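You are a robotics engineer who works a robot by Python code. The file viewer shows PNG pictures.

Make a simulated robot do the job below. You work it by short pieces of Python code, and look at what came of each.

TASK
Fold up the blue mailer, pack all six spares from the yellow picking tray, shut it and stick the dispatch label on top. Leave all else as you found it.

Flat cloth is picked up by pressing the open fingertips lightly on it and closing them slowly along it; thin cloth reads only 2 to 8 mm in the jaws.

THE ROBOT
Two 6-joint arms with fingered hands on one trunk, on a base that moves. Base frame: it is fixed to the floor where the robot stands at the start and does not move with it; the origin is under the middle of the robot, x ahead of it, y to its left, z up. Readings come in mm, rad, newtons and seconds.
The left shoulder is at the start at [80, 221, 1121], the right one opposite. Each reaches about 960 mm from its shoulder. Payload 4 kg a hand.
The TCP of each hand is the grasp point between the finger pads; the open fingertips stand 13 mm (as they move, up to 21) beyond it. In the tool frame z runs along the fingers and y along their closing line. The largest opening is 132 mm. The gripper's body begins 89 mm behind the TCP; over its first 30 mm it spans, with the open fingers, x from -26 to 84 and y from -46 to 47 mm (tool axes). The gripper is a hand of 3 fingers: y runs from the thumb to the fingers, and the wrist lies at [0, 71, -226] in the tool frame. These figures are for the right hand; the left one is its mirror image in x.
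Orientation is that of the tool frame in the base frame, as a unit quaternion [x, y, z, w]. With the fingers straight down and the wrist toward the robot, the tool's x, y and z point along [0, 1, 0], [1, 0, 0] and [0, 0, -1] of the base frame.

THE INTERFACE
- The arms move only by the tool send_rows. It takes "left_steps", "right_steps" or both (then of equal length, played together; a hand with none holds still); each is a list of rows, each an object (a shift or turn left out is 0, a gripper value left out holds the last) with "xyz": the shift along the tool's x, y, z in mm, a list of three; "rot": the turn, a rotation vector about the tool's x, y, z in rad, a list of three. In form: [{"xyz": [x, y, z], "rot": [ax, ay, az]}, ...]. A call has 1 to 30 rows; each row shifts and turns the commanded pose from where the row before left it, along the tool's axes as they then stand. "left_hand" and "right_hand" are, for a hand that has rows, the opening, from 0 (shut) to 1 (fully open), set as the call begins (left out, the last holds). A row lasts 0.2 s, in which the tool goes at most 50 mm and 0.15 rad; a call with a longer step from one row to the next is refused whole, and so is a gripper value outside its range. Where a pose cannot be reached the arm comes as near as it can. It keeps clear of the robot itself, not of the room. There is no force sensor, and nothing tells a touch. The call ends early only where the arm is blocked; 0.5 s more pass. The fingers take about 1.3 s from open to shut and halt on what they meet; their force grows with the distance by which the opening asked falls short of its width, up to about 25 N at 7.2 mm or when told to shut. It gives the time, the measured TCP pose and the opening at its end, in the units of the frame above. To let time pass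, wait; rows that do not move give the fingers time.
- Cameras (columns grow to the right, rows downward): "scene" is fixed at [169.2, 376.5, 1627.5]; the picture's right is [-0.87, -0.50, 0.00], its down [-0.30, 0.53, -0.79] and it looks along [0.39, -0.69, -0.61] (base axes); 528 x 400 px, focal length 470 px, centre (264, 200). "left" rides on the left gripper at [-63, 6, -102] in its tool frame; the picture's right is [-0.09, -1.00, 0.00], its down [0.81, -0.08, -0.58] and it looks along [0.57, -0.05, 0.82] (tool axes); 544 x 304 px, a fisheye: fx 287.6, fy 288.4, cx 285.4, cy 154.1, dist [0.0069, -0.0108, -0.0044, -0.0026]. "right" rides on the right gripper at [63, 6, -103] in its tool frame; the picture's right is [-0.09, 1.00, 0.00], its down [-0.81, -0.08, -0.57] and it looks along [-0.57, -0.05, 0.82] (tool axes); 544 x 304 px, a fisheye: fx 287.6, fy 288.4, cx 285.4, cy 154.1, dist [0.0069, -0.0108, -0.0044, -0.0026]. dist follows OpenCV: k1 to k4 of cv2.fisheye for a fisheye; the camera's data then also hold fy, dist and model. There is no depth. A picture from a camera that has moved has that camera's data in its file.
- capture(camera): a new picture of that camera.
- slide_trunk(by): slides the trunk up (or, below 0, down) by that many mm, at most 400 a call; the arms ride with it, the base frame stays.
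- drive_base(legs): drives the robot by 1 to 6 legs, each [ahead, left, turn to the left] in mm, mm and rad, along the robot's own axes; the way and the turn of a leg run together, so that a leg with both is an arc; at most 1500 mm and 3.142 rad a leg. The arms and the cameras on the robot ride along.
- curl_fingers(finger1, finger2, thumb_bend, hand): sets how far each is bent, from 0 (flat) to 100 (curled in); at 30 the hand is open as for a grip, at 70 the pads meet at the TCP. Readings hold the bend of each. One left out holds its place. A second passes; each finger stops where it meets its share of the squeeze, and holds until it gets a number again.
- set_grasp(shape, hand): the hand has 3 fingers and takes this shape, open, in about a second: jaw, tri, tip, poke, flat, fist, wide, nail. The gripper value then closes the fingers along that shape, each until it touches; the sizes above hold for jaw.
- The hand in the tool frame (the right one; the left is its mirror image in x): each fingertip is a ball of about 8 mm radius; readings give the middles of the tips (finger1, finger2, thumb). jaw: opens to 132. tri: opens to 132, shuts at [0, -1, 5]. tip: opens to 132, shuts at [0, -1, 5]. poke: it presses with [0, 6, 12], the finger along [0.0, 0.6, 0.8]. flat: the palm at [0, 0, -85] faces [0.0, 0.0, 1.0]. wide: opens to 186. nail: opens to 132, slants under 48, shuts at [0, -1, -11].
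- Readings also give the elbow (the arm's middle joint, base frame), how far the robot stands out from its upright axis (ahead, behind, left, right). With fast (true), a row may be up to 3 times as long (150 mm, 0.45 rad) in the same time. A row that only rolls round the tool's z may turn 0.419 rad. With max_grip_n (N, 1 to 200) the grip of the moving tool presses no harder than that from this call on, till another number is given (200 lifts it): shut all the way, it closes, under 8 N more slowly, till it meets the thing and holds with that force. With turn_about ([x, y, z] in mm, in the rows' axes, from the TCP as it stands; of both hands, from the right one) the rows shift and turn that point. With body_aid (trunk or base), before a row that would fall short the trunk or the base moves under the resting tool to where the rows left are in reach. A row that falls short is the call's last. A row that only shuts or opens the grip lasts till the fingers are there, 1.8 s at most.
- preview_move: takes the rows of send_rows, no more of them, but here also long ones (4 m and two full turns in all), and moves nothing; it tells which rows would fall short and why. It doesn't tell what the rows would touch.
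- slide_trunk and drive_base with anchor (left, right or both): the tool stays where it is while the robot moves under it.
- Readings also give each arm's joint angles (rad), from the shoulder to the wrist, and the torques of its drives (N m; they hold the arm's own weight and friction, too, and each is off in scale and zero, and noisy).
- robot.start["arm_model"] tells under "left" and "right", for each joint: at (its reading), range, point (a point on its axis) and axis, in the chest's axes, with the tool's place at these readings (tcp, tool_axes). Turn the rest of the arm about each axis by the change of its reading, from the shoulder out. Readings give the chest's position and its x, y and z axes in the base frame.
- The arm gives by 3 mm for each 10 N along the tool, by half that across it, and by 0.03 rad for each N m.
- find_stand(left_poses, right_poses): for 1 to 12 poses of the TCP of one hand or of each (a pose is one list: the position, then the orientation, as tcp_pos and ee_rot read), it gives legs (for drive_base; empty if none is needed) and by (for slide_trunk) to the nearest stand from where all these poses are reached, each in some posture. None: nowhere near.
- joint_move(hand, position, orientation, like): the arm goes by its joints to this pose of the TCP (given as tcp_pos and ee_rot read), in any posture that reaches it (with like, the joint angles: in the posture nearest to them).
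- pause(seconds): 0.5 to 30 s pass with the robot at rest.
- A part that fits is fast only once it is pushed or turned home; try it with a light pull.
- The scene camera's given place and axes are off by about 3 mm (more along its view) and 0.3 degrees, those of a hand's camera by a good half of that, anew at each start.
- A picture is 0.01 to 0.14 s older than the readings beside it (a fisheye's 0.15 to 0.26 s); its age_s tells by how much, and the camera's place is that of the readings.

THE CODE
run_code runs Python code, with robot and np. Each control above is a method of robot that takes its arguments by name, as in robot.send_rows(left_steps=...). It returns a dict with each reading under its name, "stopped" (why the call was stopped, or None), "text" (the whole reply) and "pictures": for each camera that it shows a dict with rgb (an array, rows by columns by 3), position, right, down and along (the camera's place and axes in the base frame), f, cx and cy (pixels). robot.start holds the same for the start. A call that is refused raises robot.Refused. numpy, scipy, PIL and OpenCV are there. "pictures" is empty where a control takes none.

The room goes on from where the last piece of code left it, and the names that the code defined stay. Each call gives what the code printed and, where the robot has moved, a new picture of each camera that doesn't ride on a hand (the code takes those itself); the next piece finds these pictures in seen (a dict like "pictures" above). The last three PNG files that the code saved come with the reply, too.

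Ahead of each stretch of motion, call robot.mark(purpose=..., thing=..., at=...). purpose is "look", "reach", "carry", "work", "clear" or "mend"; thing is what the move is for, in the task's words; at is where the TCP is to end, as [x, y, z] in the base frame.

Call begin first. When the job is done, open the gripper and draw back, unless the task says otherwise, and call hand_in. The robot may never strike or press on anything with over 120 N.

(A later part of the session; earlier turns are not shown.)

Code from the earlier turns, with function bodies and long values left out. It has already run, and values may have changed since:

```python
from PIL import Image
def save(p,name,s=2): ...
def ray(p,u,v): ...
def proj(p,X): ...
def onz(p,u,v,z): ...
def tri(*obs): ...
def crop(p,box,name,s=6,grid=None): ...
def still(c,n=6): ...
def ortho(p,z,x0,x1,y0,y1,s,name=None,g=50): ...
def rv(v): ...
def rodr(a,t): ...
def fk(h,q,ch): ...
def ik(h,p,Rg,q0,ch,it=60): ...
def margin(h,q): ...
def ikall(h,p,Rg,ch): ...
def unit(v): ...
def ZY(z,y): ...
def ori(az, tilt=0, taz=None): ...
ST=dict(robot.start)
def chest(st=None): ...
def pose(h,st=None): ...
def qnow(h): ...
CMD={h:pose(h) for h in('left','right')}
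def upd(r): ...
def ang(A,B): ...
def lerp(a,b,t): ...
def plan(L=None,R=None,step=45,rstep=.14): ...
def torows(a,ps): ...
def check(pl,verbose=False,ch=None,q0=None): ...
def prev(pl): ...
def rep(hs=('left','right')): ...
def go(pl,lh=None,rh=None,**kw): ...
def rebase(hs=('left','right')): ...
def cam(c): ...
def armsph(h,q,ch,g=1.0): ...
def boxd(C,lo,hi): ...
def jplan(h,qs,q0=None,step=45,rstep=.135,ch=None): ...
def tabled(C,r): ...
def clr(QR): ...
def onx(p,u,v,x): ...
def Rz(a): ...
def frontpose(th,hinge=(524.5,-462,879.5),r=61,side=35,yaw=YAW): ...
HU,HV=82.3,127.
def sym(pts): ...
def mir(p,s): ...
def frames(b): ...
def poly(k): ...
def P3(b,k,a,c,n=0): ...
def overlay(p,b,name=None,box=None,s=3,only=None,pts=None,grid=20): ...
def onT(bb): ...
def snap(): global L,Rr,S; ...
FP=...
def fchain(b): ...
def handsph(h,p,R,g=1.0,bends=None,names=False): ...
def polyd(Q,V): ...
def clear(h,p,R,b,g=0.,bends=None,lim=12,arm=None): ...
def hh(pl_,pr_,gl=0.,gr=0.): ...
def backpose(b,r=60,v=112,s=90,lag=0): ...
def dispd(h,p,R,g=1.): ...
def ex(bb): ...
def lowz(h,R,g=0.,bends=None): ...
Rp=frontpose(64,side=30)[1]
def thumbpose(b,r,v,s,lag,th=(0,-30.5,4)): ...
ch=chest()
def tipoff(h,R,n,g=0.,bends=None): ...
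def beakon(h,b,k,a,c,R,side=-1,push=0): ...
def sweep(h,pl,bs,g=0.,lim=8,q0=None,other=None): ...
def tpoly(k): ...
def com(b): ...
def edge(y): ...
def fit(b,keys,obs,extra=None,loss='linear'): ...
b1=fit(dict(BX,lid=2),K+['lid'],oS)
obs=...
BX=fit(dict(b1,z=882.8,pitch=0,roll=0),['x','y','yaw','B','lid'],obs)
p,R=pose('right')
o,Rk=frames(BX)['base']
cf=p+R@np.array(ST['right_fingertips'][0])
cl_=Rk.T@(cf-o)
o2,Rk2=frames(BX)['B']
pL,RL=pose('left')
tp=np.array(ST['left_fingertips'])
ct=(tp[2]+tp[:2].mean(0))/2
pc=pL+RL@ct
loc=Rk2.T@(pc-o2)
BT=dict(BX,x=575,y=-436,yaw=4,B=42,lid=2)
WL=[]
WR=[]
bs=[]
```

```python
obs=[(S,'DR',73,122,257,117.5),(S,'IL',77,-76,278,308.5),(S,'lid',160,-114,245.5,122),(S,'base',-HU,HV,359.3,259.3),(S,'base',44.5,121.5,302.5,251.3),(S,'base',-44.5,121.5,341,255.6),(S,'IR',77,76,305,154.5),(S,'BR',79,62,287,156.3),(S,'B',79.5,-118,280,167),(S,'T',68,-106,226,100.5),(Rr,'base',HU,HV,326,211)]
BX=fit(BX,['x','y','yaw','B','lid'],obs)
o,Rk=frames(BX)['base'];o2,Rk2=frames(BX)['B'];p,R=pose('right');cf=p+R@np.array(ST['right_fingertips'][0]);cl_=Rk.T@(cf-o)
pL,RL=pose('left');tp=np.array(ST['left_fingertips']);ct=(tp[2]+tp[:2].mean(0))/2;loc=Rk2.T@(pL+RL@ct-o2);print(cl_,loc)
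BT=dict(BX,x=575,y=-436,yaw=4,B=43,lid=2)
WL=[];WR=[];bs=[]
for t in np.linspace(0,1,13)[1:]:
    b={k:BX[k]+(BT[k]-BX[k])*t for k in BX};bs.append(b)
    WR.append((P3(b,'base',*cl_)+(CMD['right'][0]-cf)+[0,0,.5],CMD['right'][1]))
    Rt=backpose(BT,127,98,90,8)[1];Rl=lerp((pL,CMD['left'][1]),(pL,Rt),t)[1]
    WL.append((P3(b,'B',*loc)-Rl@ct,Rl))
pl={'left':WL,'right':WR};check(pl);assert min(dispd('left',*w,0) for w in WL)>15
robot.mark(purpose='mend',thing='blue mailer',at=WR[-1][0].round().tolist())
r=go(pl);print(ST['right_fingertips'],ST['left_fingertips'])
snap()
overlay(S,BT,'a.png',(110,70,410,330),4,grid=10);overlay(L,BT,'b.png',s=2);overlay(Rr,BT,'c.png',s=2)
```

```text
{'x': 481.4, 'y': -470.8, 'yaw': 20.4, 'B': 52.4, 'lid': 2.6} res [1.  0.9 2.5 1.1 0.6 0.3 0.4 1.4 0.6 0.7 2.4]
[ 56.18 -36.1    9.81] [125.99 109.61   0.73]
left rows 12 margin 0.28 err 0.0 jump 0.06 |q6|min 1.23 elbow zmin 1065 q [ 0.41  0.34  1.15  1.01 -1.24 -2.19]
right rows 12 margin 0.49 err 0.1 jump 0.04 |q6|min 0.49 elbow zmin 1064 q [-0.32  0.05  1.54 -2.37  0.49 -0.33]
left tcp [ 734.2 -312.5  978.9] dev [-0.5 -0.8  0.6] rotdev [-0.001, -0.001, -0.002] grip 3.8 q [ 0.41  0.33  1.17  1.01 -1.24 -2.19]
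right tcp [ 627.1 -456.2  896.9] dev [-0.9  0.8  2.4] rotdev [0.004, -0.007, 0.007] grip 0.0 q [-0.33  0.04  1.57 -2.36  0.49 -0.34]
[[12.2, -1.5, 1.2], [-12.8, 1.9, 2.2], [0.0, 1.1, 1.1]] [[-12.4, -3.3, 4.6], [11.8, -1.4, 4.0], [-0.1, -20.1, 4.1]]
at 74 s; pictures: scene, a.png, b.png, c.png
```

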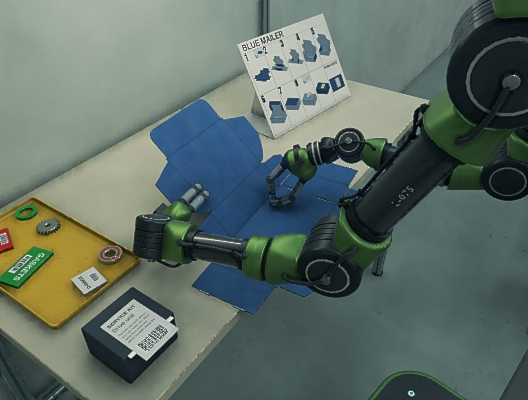

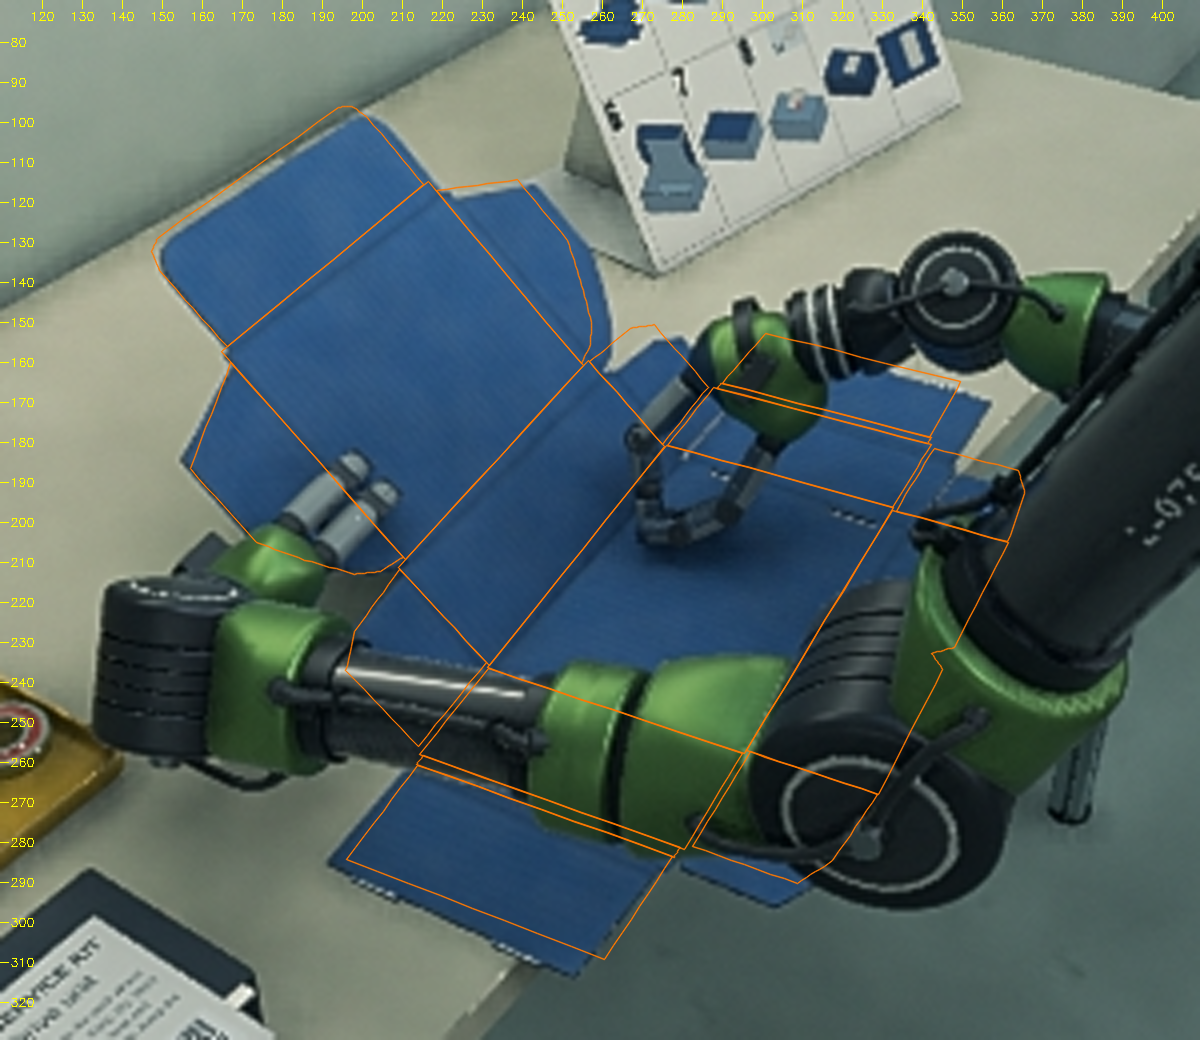

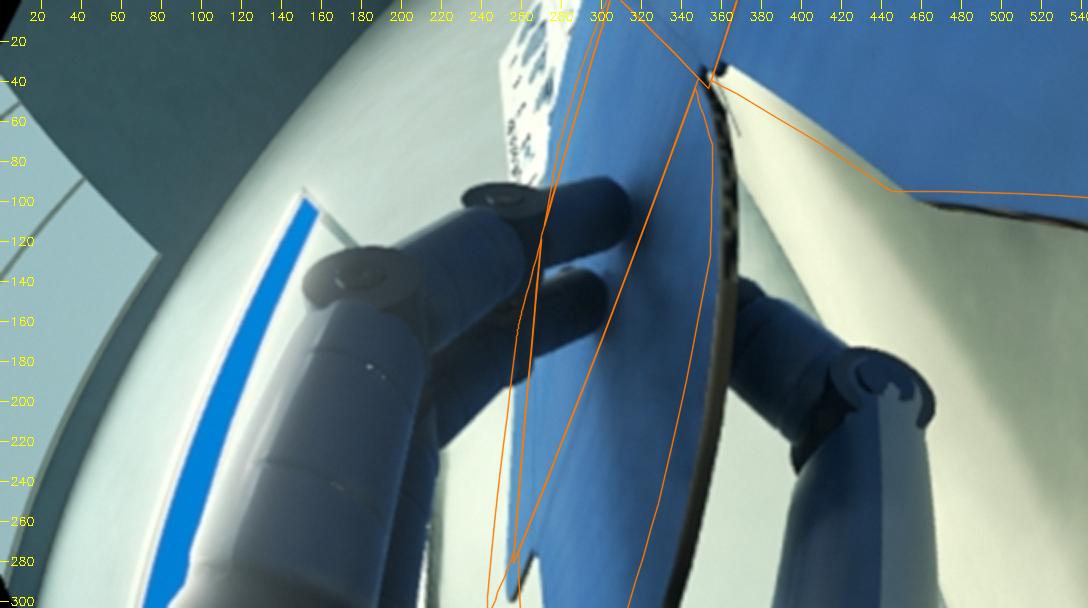

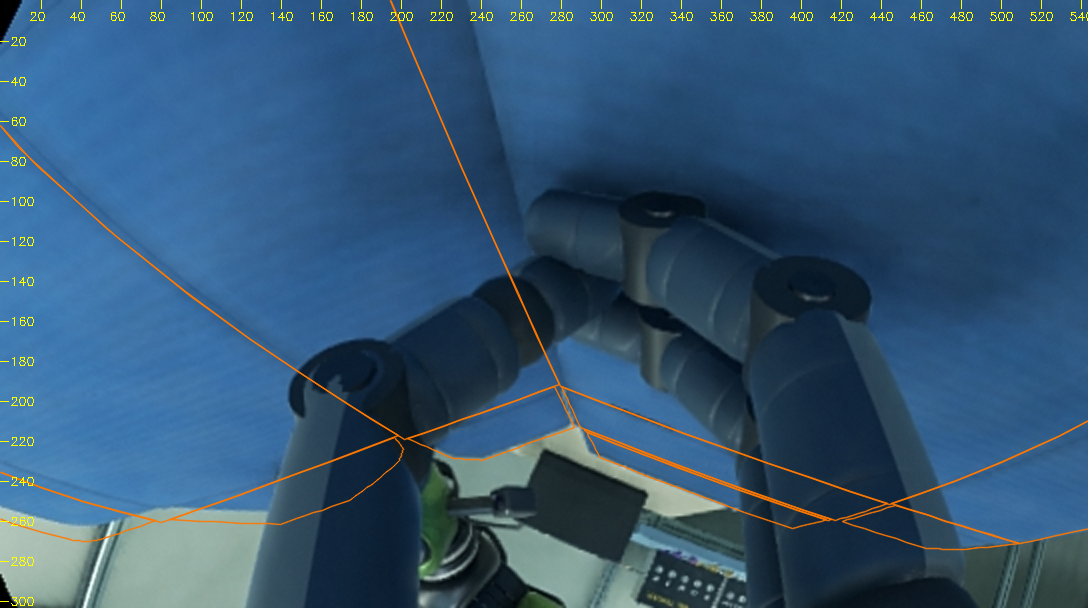

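```python
obs=[(S,'DR',73,122,243.5,115.3),(S,'IL',77,-76,191,285.3),(S,'IL',77,76,253.5,313.3),(S,'lid',160,-114,221,118.5),(S,'lid',160,114,165.5,158),(S,'IR',77,-76,357,169.7),(S,'BR',79,62,280,153.7),(S,'B',79.5,-118,261,162),(S,'DL',73,-122,154.3,184.5),(S,'FL',79,62,303,296.3),(S,'base',-44.5,-121.5,323,199),(L,'B',79.5,117,351,32)]
BX=fit(BT,['x','y','yaw','B','lid'],obs)
def tipat(h,b,k,a,c,R,tip,side=-1,gap=0):
    return P3(b,k,a,c,side*(9.2+gap))-R@np.array(tip,float),R
def thumbtip(g): c=fchain(70-40*g)[2];return (0,-c[0],c[1])
def wallori(b,k,el,lag,sgn=1,lean=0):
    # fingers point inward along the wall's crease, dipped by el toward the wall's inner face; thumb on the outer side
    o,Rk=frames(b)[k];d,a,n=Rk.T;a=a*sgn;t=np.radians(lag);n2=n*np.cos(t)+d*np.sin(t);d2=d*np.cos(t)-n*np.sin(t);e=np.radians(el)
    return ZY(-a*np.cos(e)-n2*np.sin(e)-d2*np.tan(np.radians(lean)),n2)
g=.45;E=[];bs=[]
for ps_,el,Bw,gap in[(0,22,43,6),(15,22,45,0),(35,22,48,0),(55,24,48,0),(75,26,46,0),(95,29,43,0),(115,32,40,0),(135,35,38,0),(152,38,36,0),(168,40,35,0)]:
    b=dict(BX,BL=ps_,B=Bw);E.append(tipat('left',b,'BL',56,-43,wallori(dict(BX,B=43),'B',el,22),thumbtip(g),gap=gap));bs.append(b)
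pl=plan(L=[(CMD['left'][0]+[-12,55,-3],CMD['left'][1]),E[0]],step=20)
q=sweep('left',pl['left'],dict(BX,B=43),g,lim=8,other=(pose('right'),0))
sweep('left',E,bs,g,lim=8,q0=q,other=(pose('right'),0));print([round(dispd('left',*w,g)) for w in pl['left']+E])
```

```text
{'x': 564.3, 'y': -425.7, 'yaw': 0.3, 'B': 42.0, 'lid': -0.3} res [2.2 0.5 0.3 1.  0.4 0.6 0.7 0.9 2.8 0.7 0.6 1.2]
0 [ 731. -293.  977.] m0.74  [] (173, 'f1tip', 'thm')
1 [ 727. -275.  976.] m0.71  [] (188, 'f1tip', 'thm')
2 [ 723. -257.  975.] m0.68  [] (203, 'f1tip', 'thm')
3 [ 711. -256.  965.] m0.66  [] (195, 'f1tip', 'f2tip')
4 [ 698. -255.  955.] m0.63  [] (186, 'f1tip', 'f2tip')
5 [ 686. -255.  945.] m0.59  [] (178, 'f1tip', 'f2tip')
6 [ 674. -254.  935.] m0.55  ['BL:thtip 6o', 'table:thm 7'] (170, 'f1tip', 'f2tip')
0 [ 674. -254.  935.] m0.55  ['BL:thtip 6o', 'table:thm 7'] (170, 'f1tip', 'f2tip')
1 [ 659. -254.  951.] m0.50  ['BL:thtip 0o'] (175, 'f1tip', 'f2tip')
2 [ 643. -259.  965.] m0.45  ['BL:thtip -0o'] (176, 'f1tip', 'f2tip')
3 [ 631. -272.  976.] m0.43  ['BL:thtip -0o'] (170, 'f1tip', 'f2tip')
4 [ 626. -289.  983.] m0.43  ['BL:thtip 0o'] (155, 'f1tip', 'box')
5 [ 626. -310.  986.] m0.43  ['BL:thtip 0o'] (133, 'f1tip', 'box')
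6 [ 632. -332.  984.] m0.44  ['BL:thtip 0o'] (112, 'f1tip', 'box')
7 [ 640. -351.  977.] m0.46  ['BL:thtip -0o'] (96, 'f1tip', 'box')
8 [ 649. -365.  966.] m0.48  ['BL:thtip 0o'] (77, 'f1tip', 'thp')
9 [ 658. -374.  954.] m0.51  ['BL:thtip 0o'] (61, 'f1tip', 'thm')
[26, 21, 19, 28, 34, 41, 48, 48, 59, 74, 95, 118, 143, 167, 186, 201, 208]
at 74 s; pictures: none, as the robot has not moved
```

```python
robot.mark(purpose='reach',thing='rear left ear of the blue mailer',at=E[0][0].round().tolist())
r=go({'left':[CMD['left']]*2+pl['left']},lh=g,max_grip_n=200)
La=cam('left');Sa=cam('scene')
robot.mark(purpose='work',thing='rear left ear of the blue mailer',at=E[-1][0].round().tolist())
r=go(plan(L=E[1:],step=22));print(ST['left_fingertips'])
snap()
overlay(S,bs[-1],'a.png',(110,70,410,330),4,grid=10);Image.fromarray(np.vstack([overlay(La,bs[0],s=2),overlay(L,bs[-1],s=2)])).save('b.png');overlay(Rr,bs[-1],'c.png',s=2)
```

```text
left tcp [ 676.1 -254.   935.4] dev [ 1.8 -0.   0.2] rotdev [-0.0, -0.005, 0.002] grip 59.3 q [ 0.48  0.16  1.51  0.56 -1.45 -1.9 ]
left tcp [ 659.1 -373.8  955.5] dev [ 0.9 -0.   1.3] rotdev [0.002, -0.001, 0.002] grip 58.3 q [ 0.06  0.07  1.82  0.1  -1.5  -1.41]
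[[-11.8, 37.0, 5.6], [11.2, 37.7, 6.3], [0.4, -38.7, 4.1]]
at 80 s; pictures: scene, a.png, b.png, c.png
```

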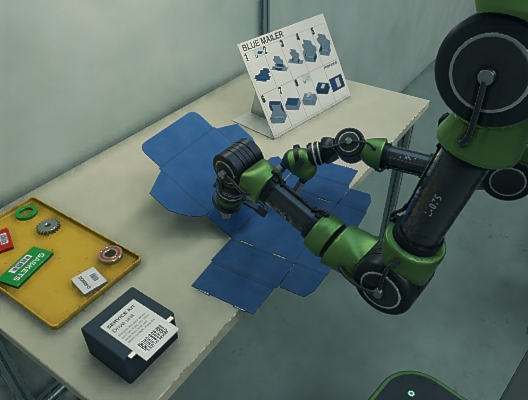

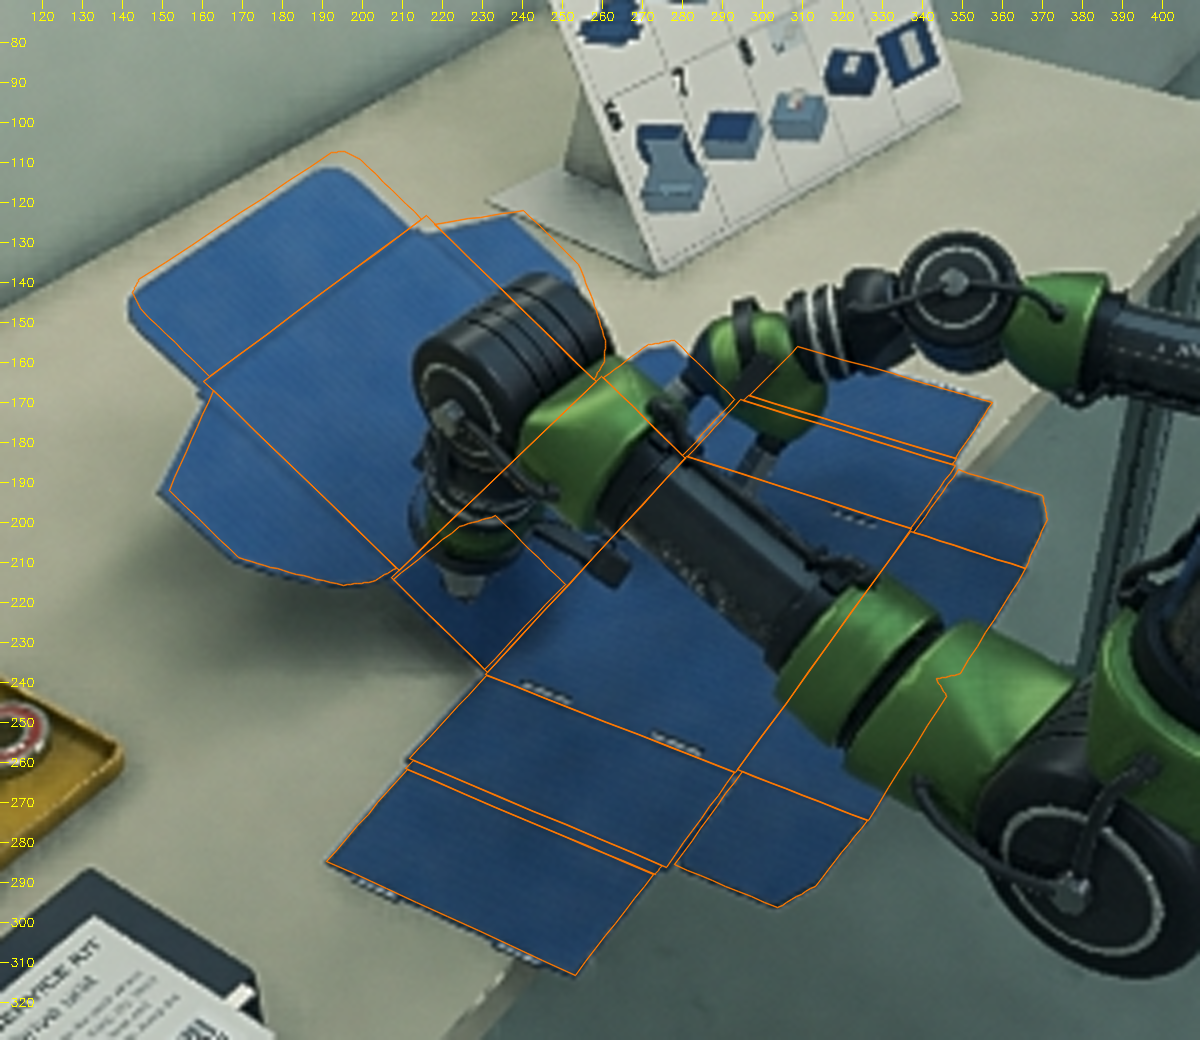

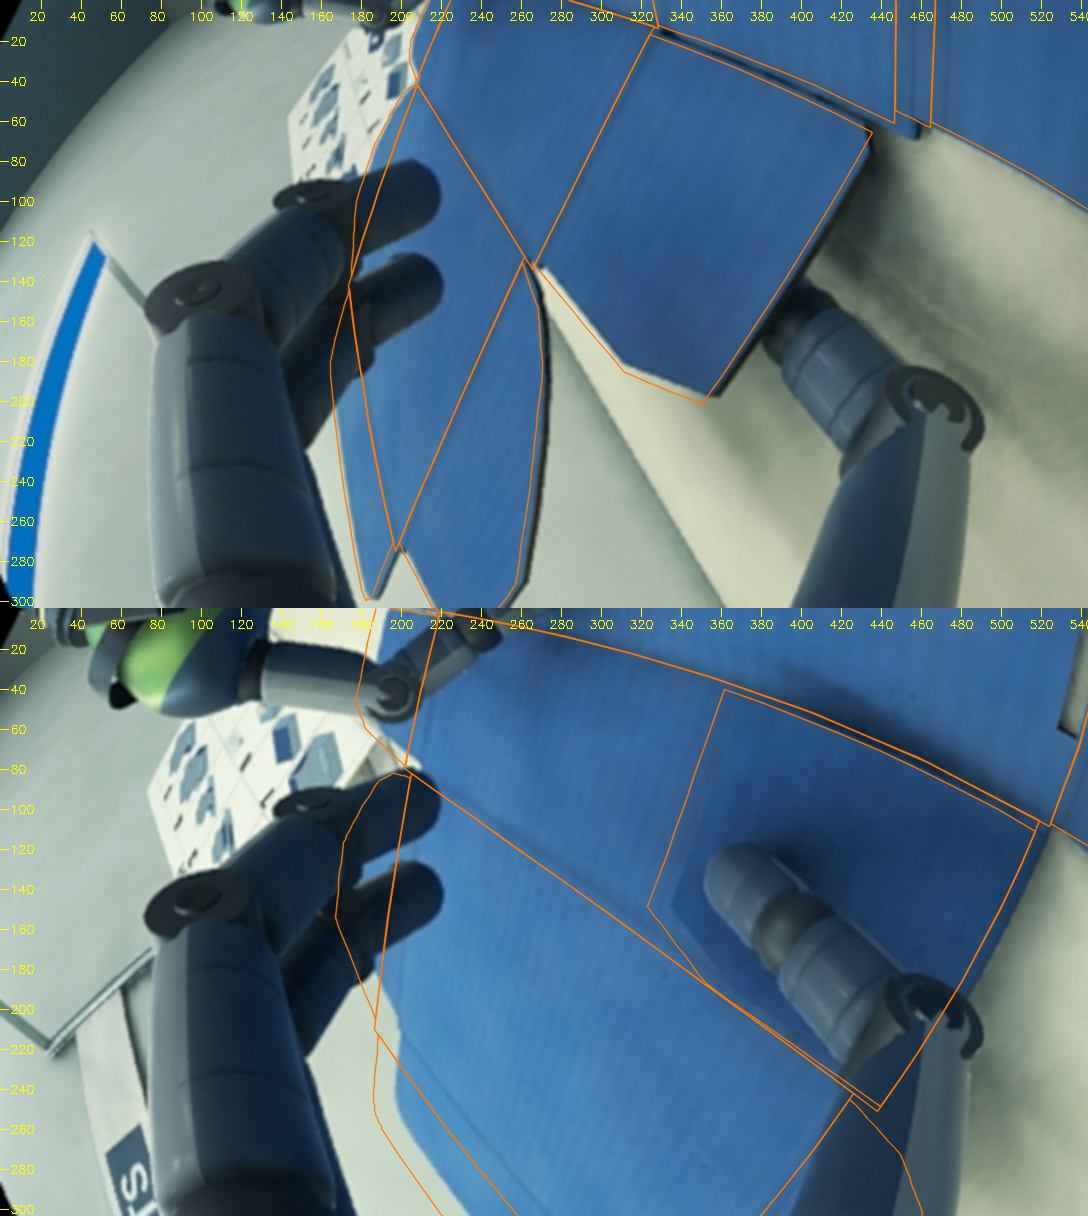

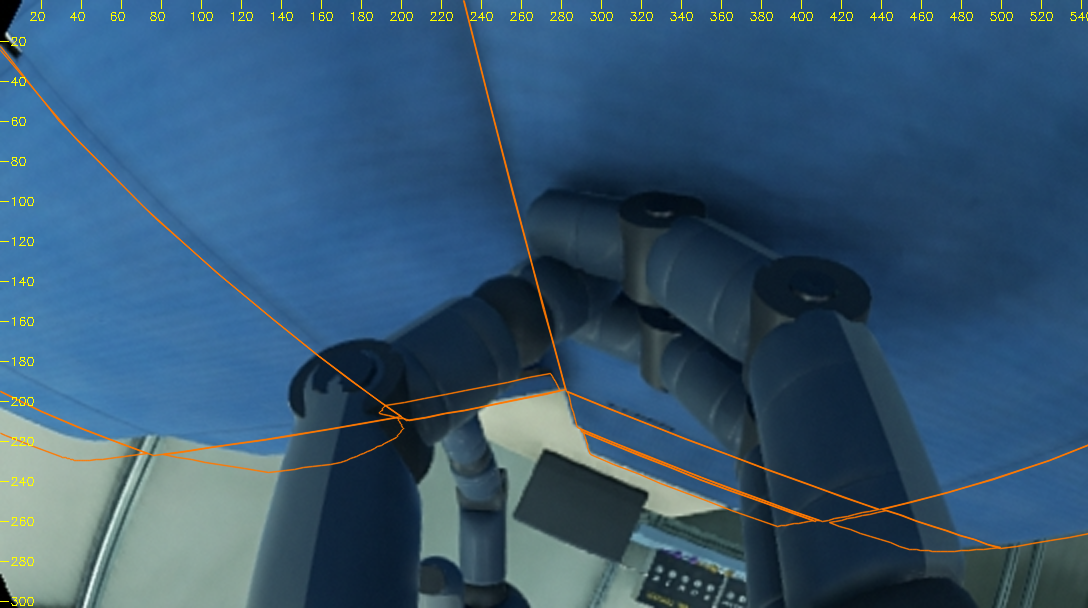

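```python
robot.mark(purpose='clear',thing='rear left ear of the blue mailer',at=E[2][0].round().tolist())
r=go(plan(L=[E[7],E[5],E[4],E[3],E[2]],step=25))
upd(robot.pause(seconds=0.5))
snap();bb=dict(BX,B=42,BL=75)
overlay(S,bb,'a.png',(110,70,410,330),4,grid=10);overlay(L,bb,'b.png',s=2);overlay(Rr,bb,'c.png',s=2)
```

```text
left tcp [ 643.8 -260.5  964.2] dev [ 0.8 -1.5 -1.2] rotdev [-0.001, -0.001, -0.004] grip 58.8 q [ 0.48  0.08  1.7   0.56 -1.55 -1.85]
at 83 s; pictures: scene, a.png, b.png, c.png
```

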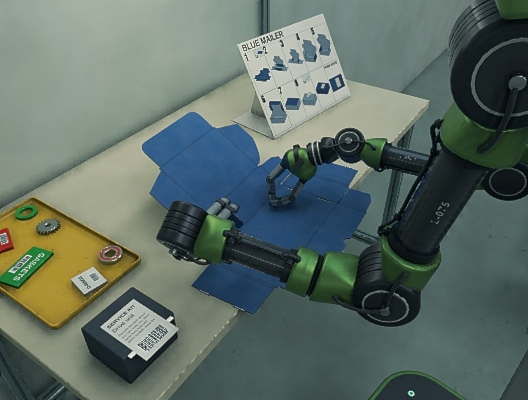

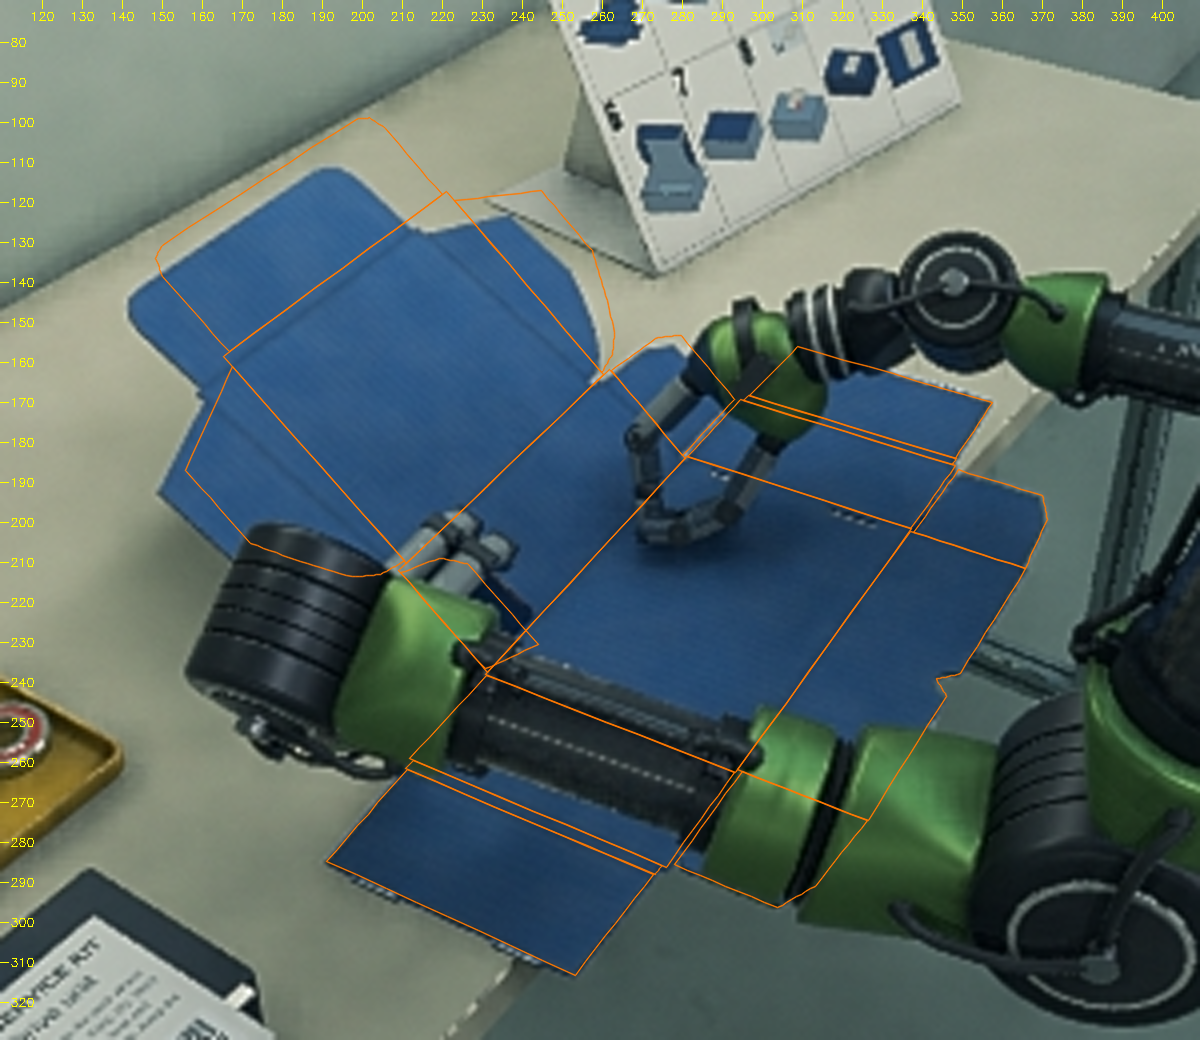

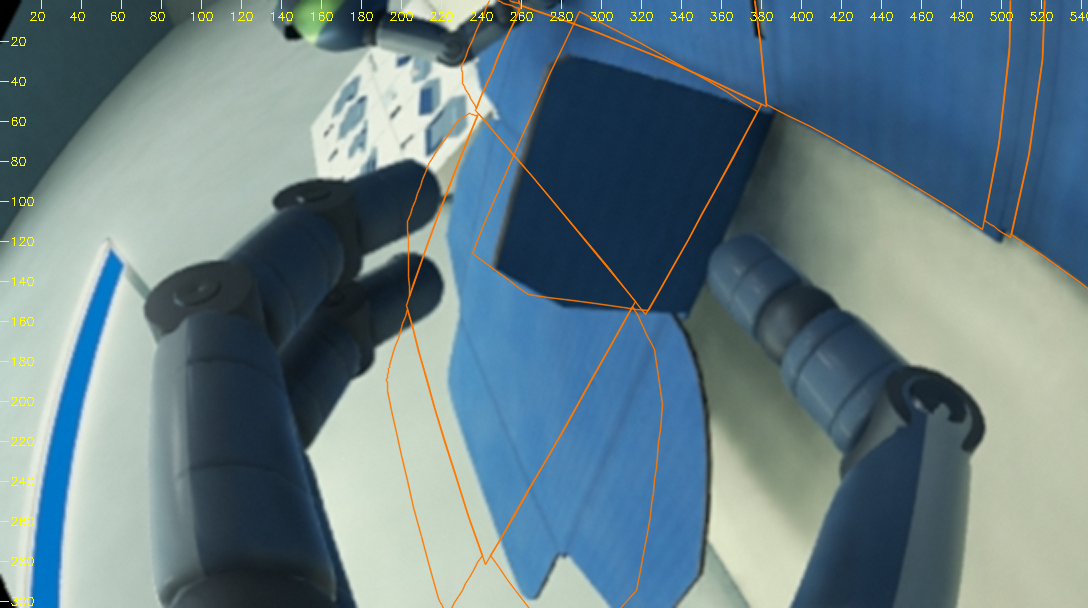

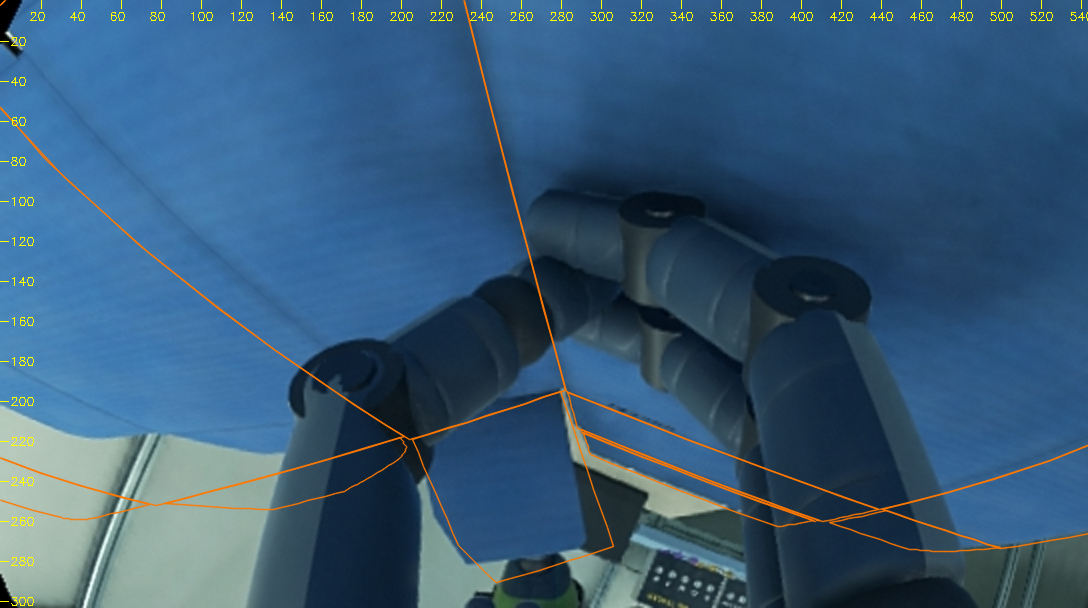

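```python
obs=[(S,'DR',73,122,236.5,123.5),(S,'lid',160,-114,215.5,127.5),(S,'lid',160,114,159.5,167),(S,'DL',73,-122,149,192.5),(L,'BL',79,-2.5,279,27),(L,'BL',79,-62,247,133),(L,'BL',0,-78,341,157),(L,'BL',0,-2.5,386,56),(Rr,'BL',79,-2.5,292,271),(Rr,'BL',79,-62,233,281)]
BX=fit(dict(BX,B=33,BL=75),['x','y','B','lid','BL'],obs)
```

```text
{'x': 564.7, 'y': -422.9, 'B': 34.4, 'lid': -2.5, 'BL': 79.4} res [2.1 2.5 0.6 1.7 2.1 7.  2.8 2.9 3.6 3.1]
at 83 s; pictures: none, as the robot has not moved
```

```python
def mind(h,p,R,b,g=0.,bends=None,skip=(),only=None,F=None):
    C,r=handsph(h,p,R,g,bends);m=1e9
    for k,(o,Rk) in (F or frames(b)).items():
        if k in skip or(only and k not in only):continue
        Q=(C-o)@Rk;m=min(m,(np.hypot(polyd(Q[:,:2],poly(k)),Q[:,2])-r-1.2).min())
    return m
def fingtip(h,g,i=0): c=fchain(70-40*g)[2];return ((12 if (h=='right')==(i==0) else -12),c[0],c[1])
BX['lid']=-1
gR=.45;FW=[];bsF=[]
for th,hth,gap in[(0,28,8),(15,30,0),(32,32,0),(50,34,0),(70,36,0),(90,38,0),(110,41,0),(128,45,0),(145,49,0),(160,53,0),(176,57,0)]:
    b=dict(BX,F=th);FW.append(tipat('right',b,'F',62,22,frontpose(hth,side=38,yaw=0)[1],fingtip('right',gR),gap=gap));bsF.append(b)
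FS=[frames(b) for b in bsF]
best=[]
for u in(18,26,34):
 for v in(30,55,80):
  for az in(-90,-110,-130,-150):
   for tilt in(10,25,40):
    for taz in(-70,-90,-115):
        R=ori(az,tilt,taz);p=P3(BX,'base',u,v);p[2]=884-lowz('left',R)
        c=min(min(mind('left',p,R,None,F=F,only=('F','FL','FR')) for F in FS[4:]),mind('left',p,R,BX,only=('B','BL','lid','DL')))
        if c<6:continue
        d=min(hh((p,R),w,0,gR)[0] for w in FW[-4:])
        if d<15:continue
        q,e=ik('left',p,R,qnow('left'),ch)
        if e<1:best.append((round(min(c,14)+min(d,30)/3+min(margin('left',q),.4)*20-u*.25,1),u,v,az,tilt,taz,round(c),d,round(margin('left',q),2),round(np.abs(q-qnow('left')).max(),2)))
for x in sorted(best)[::-1][:12]:print(x)
q=sweep('right',FW,bsF,gR,lim=6)
```

```text
(np.float64(22.1), 34, 55, -130, 25, -115, 14, 32, np.float64(0.36), np.float64(0.79))
(np.float64(20.3), 34, 55, -110, 25, -90, 13, 31, np.float64(0.29), np.float64(0.86))
(np.float64(20.0), 34, 55, -150, 25, -115, 10, 41, np.float64(0.56), np.float64(0.68))
(np.float64(18.7), 34, 55, -130, 25, -90, 9, 35, np.float64(0.51), np.float64(0.83))
(np.float64(18.2), 34, 55, -110, 25, -115, 14, 29, np.float64(0.15), np.float64(0.84))
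(np.float64(17.6), 34, 80, -150, 10, -115, 8, 56, np.float64(0.56), np.float64(0.96))
(np.float64(17.6), 34, 55, -150, 10, -115, 8, 32, np.float64(0.54), np.float64(0.98))
(np.float64(17.4), 26, 80, -90, 25, -70, 10, 56, np.float64(0.17), np.float64(0.89))
(np.float64(17.1), 26, 55, -90, 25, -70, 10, 31, np.float64(0.16), np.float64(0.89))
(np.float64(17.0), 34, 55, -90, 25, -70, 12, 32, np.float64(0.17), np.float64(0.89))
(np.float64(16.5), 26, 55, -90, 25, -90, 12, 33, np.float64(0.07), np.float64(0.82))
(np.float64(16.3), 26, 30, -90, 40, -90, 13, 19, np.float64(0.19), np.float64(0.58))
0 [ 428. -439.  904.] m0.64  ['F:f2tip 1o'] 
1 [ 429. -439.  928.] m0.63  ['F:f2tip -3o'] 
2 [ 435. -439.  946.] m0.62  ['F:f1tip -0o'] 
3 [ 447. -439.  962.] m0.64  ['F:f1tip 0o'] 
4 [ 466. -439.  975.] m0.61  ['F:f1tip -0o'] 
5 [ 488. -439.  981.] m0.60  ['F:f1tip -0o'] 
6 [ 511. -439.  980.] m0.63  ['F:f1tip 0o'] 
7 [ 532. -439.  972.] m0.67  ['F:f1tip -0o'] 
8 [ 549. -439.  959.] m0.72  ['F:f1tip 0o'] 
9 [ 561. -439.  944.] m0.77  ['F:f1tip -0o'] 
10 [ 569. -439.  926.] m0.83  ['base:f1tip 4i', 'F:f1tip -0o']
at 83 s; pictures: none, as the robot has not moved
```

```python
FB=np.array([0,30,46,58,70,74]);FP=np.vstack([FP[:5],[[(36,-44),(19,-14),(1.5,2.5)]]])
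_hs=handsph
def handsph(h,p,R,g=1.0,bends=None,names=False): return _hs(h,p,R,g,bends or ([74]*3 if g==0 else None),names)
RhL=ori(-132,24,-110);pH=P3(BX,'base',32,55);pH[2]=884-lowz('left',RhL);print(pH)
pl=plan(L=[([608,-258,985],lerp(CMD['left'],(pH,RhL),.4)[1]),([588,-320,985],RhL),(pH+[0,0,35],RhL),(pH+[0,0,4],RhL),(pH-[0,0,5],RhL)],step=[25,25,25,16,5])
sweep('left',pl['left'],BX,.1,lim=14,other=(pose('right'),0));print([clear('left',*w,BX,.45,lim=6) for w in pl['left'][:6]])
```

```text
[ 596.4  -367.73  895.55]
0 [ 631. -259.  972.] m0.39  ['BL:f2tip 9o'] (177, 'f1tip', 'f2tip')
1 [ 620. -258.  978.] m0.33  [] (179, 'f2tip', 'f2tip')
2 [ 608. -258.  985.] m0.28  [] (181, 'f2tip', 'f2tip')
3 [ 603. -274.  985.] m0.25  ['BL:thtip 14o'] (166, 'f2tip', 'f2tip')
4 [ 598. -289.  985.] m0.22  ['BL:thtip 11i'] (152, 'f2tip', 'f2tip')
5 [ 593. -304.  985.] m0.19  [] (138, 'f2tip', 'f2d')
6 [ 588. -320.  985.] m0.17  [] (120, 'f2m', 'box')
7 [ 591. -336.  967.] m0.22  ['BL:thm 13i'] (101, 'f2tip', 'f2m')
8 [ 594. -352.  949.] m0.27  ['BL:thp 12i'] (78, 'f2tip', 'f2d')
9 [ 596. -368.  931.] m0.32  [] (55, 'f2tip', 'f2d')
10 [ 596. -368.  915.] m0.36  ['base:thtip 13i'] (50, 'f2tip', 'f2d')
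11 [ 596. -368.  900.] m0.40  ['base:thtip -3i', 'table:thtip -0'] (48, 'f2d', 'f2d')
12 [ 596. -368.  895.] m0.41  ['base:thtip -7i', 'table:thtip -5'] (47, 'f2d', 'f2d')
13 [ 596. -368.  891.] m0.42  ['base:thd -8i', 'BL:body 14i', 'table:thtip -9'] (47, 'f2d', 'f2d')
[[], [], [], [], [], ['BL:thtip -2o']]
at 83 s; pictures: none, as the robot has not moved
```

```python
pl=plan(L=[([606,-258,992],lerp(CMD['left'],(pH,RhL),.4)[1]),([584,-322,992],RhL),(pH+[0,0,35],RhL),(pH+[0,0,4],RhL),(pH-[0,0,5],RhL)],step=[18,25,25,16,5])
robot.mark(purpose='reach',thing='base of the blue mailer',at=pH.round().tolist())
r=go(pl,lh=0.0);print(ST['left_fingertips'],ST['left_joint torques'])
R0_=FW[0][1]
plR=plan(R=[([600,-470,935],Rp),([440,-470,965],frontpose(45,side=38,yaw=0)[1]),([398,-462,935],R0_),([398,-458,904],R0_),FW[0]],step=[25,40,30,20,20])
sweep('right',plR['right'],BX,gR,lim=10,other=(pose('left'),0));prev({'right':plR['right']+FW[1:]})
```

```text
left tcp [ 598.1 -369.2  896. ] dev [ 1.7 -1.5  5.5] rotdev [-0.003, -0.002, -0.003] grip 0.0 q [-0.13  0.12  1.72 -0.23 -1.59 -1.92]
[[-11.7, 0.8, 3.2], [12.1, 0.1, 3.1], [0.0, -2.5, 1.4]] [1.3, 7.48, 0.76, 2.97, -0.91, 0.56, -0.08]
0 [ 619. -461.  908.] m0.45  ['base:f1tip -9o', 'table:f1tip -7'] (53, 'f2m', 'f2tip')
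1 [ 609. -466.  922.] m0.42  ['base:f1tip 4i', 'table:f1tip 6'] (56, 'f2m', 'f2tip')
2 [ 600. -470.  935.] m0.39  [] (62, 'f2m', 'f2tip')
3 [ 568. -470.  941.] m0.52  [] (65, 'f2p', 'thtip')
4 [ 536. -470.  947.] m0.66  [] (67, 'f2p', 'thtip')
5 [ 504. -470.  953.] m0.60  [] (82, 'f2p', 'thtip')
6 [ 472. -470.  959.] m0.56  [] (105, 'f2p', 'thtip')
7 [ 440. -470.  965.] m0.53  [] (129, 'f1p', 'thtip')
8 [ 426. -467.  955.] m0.59  [] (137, 'f1p', 'thtip')
9 [ 412. -465.  945.] m0.56  [] (148, 'f1p', 'thtip')
10 [ 398. -462.  935.] m0.55  [] (160, 'f1p', 'thtip')
11 [ 398. -460.  920.] m0.57  ['F:f1tip 5o'] (158, 'f1p', 'thtip')
12 [ 398. -458.  904.] m0.59  [] (157, 'f1p', 'thtip')
13 [ 413. -449.  904.] m0.63  ['F:f2tip 6o'] (139, 'f1p', 'thtip')
14 [ 428. -439.  904.] m0.63  ['F:f2tip 1o'] (122, 'f1p', 'thtip')
every row is in reach
right fingertips at the last pose, as now bent (base frame): [[575.0, -447.0, 921.0], [564.0, -427.0, 930.0], [568.0, -438.0, 925.0]]
at 86 s; pictures: scene
```

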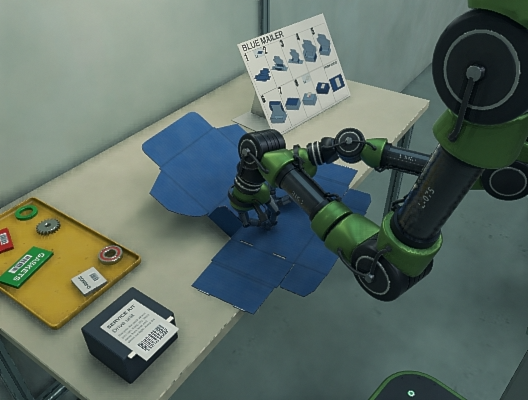

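```python
plR=plan(R=[([612,-464,922],Rp),([560,-472,948],Rp),([440,-470,965],frontpose(45,side=38,yaw=0)[1]),([393,-462,935],R0_),([393,-458,902],R0_),(FW[0][0]-[0,0,3],R0_)],step=[30,35,40,30,20,20])
robot.mark(purpose='reach',thing='front wall of the blue mailer',at=FW[0][0].round().tolist())
r=go(plR,rh=gR,max_grip_n=200);print(ST['right_fingertips'])
snap()
overlay(S,BX,'a.png',(110,70,410,330),4,grid=10);overlay(L,BX,'b.png',s=2);overlay(Rr,BX,'c.png',s=2)
```

```text
right tcp [ 427.4 -439.6  900.2] dev [-0.8 -0.2 -0.8] rotdev [0.007, -0.006, 0.009] grip 58.8 q [-0.41 -0.49  1.65 -0.49  0.79 -2.37]
[[12.2, 37.9, 6.1], [-12.2, 38.0, 6.2], [0.1, -39.3, 4.1]]
at 90 s; pictures: scene, a.png, b.png, c.png
```

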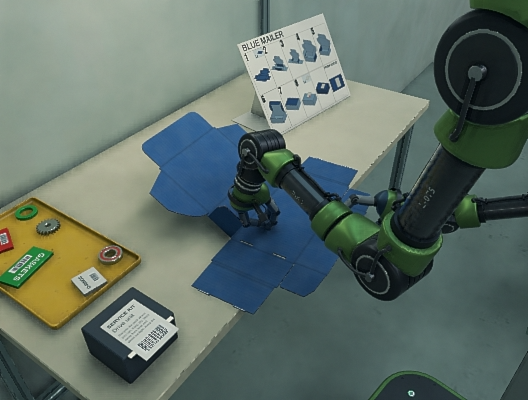

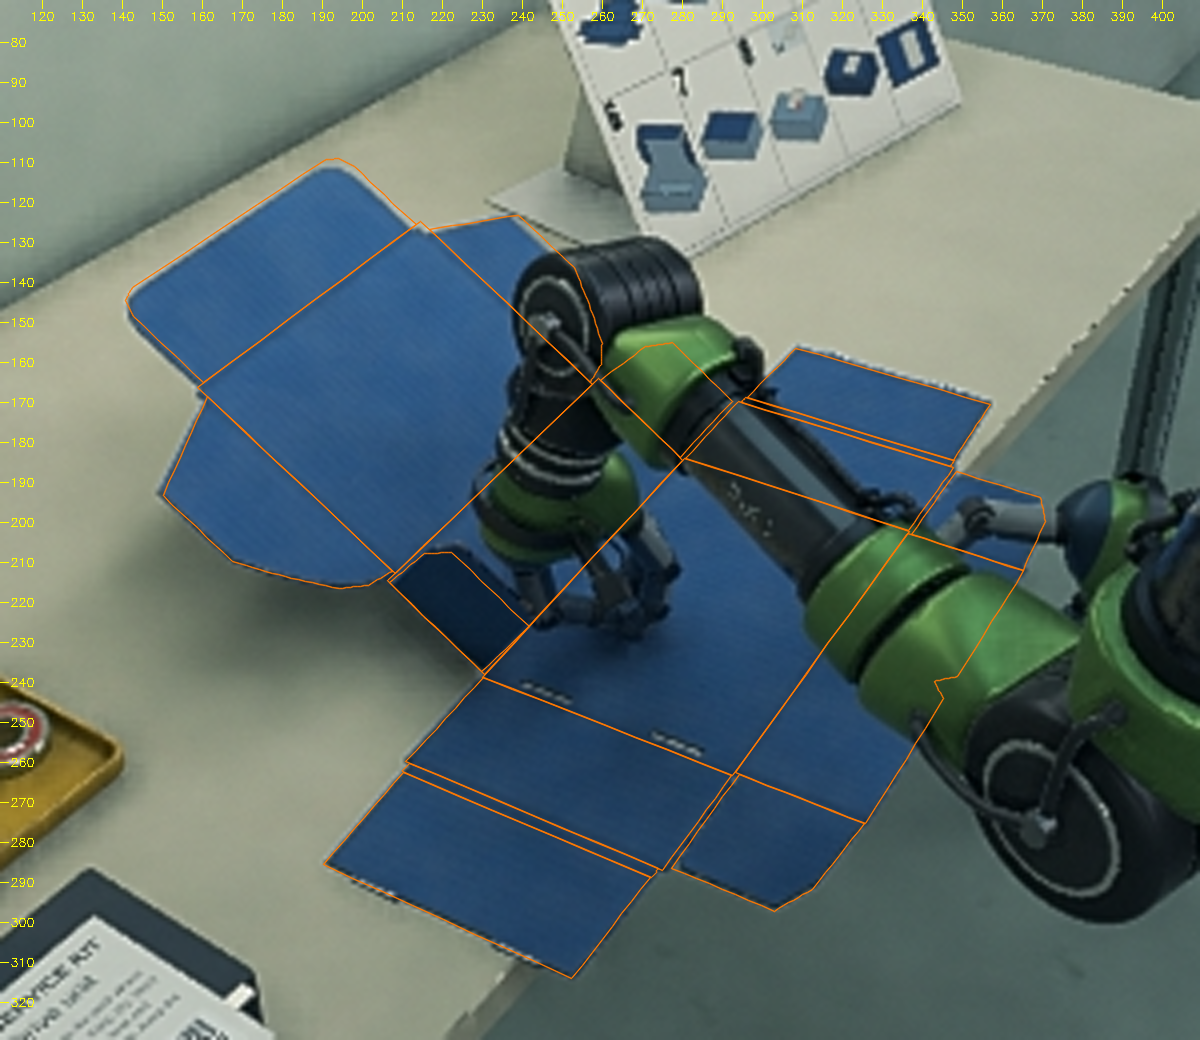

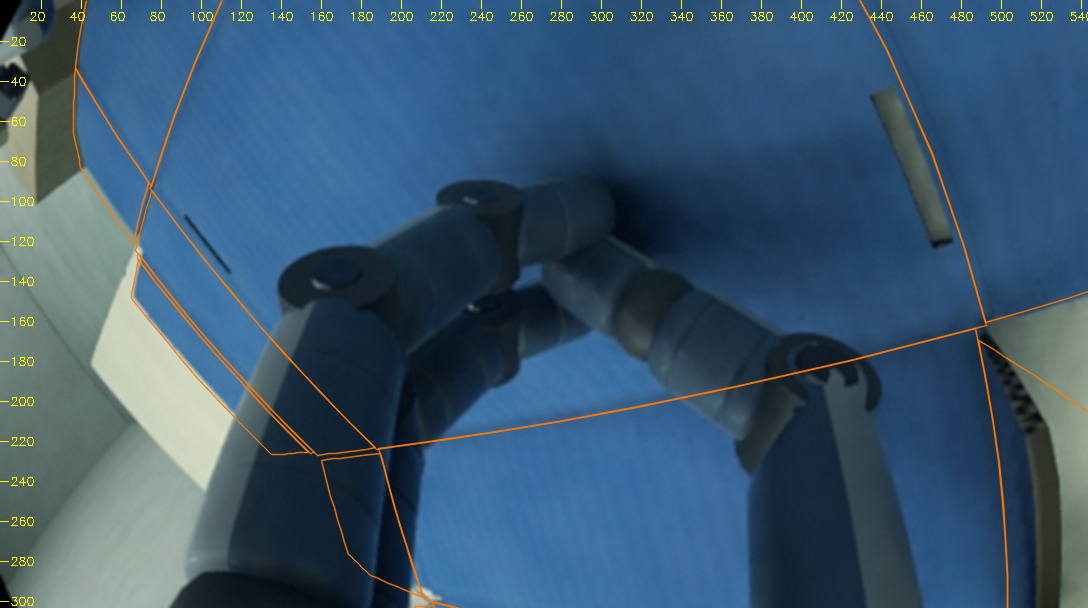

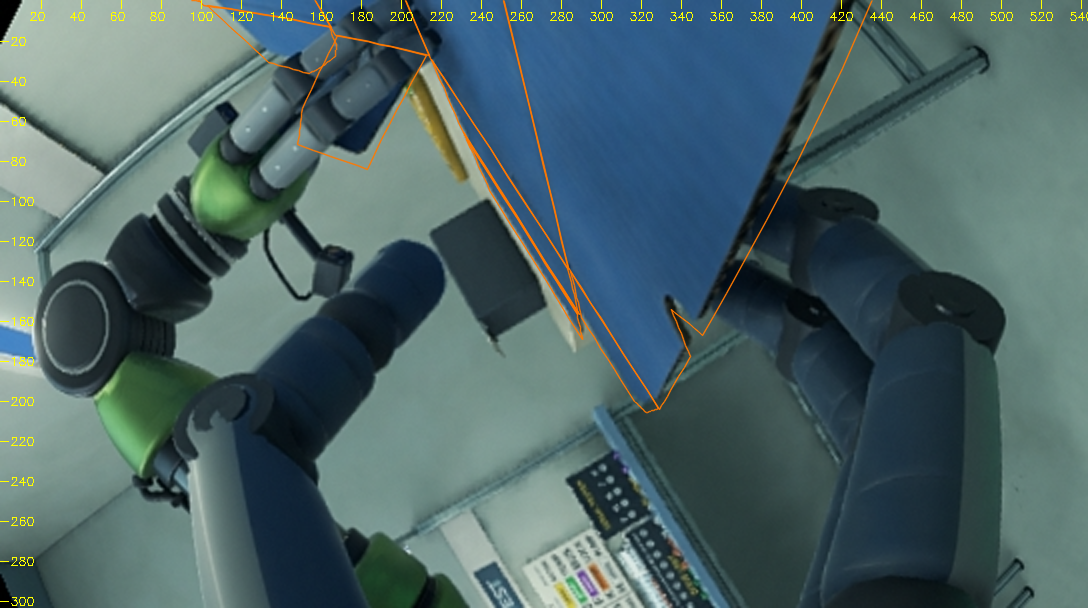

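```python
FW=[];bsF=[]
for th,hth,r_ in[(3,28,58),(17,30,57),(33,32,57),(50,34,57),(70,36,58),(90,38,59),(110,41,60),(128,45,60),(145,49,60),(160,53,60),(174,57,60)]:
    b=dict(BX,F=th);FW.append(tipat('right',b,'F',r_,22,frontpose(hth,side=38,yaw=0)[1],(12,38,6)));bsF.append(b)
robot.mark(purpose='work',thing='front wall of the blue mailer',at=FW[8][0].round().tolist())
r=go(plan(R=FW[:9],step=14));rep(['left']);print(ST['right_fingertips'],ST['left_joint torques'])
snap()
overlay(S,bsF[8],'a.png',(110,70,410,330),4,grid=10);overlay(L,bsF[8],'b.png',s=2);overlay(Rr,bsF[8],'c.png',s=2)
```

```text
right tcp [ 546.9 -440.2  959.9] dev [-0.3 -0.8  1.1] rotdev [0.007, -0.001, 0.005] grip 57.3 q [-0.33 -0.23  1.85 -1.77  0.41 -0.88]
left tcp [ 600.9 -369.2  896.6] dev [ 4.5 -1.5  6.1] rotdev [-0.005, -0.006, -0.002] grip 0.0 q [-0.13  0.13  1.72 -0.24 -1.59 -1.92]
[[11.7, 34.6, 4.4], [-12.7, 36.9, 4.7], [0.1, -39.3, 4.1]] [0.31, 3.62, 1.26, 3.18, -0.26, -0.89, -0.42]
at 94 s; pictures: scene, a.png, b.png, c.png
```

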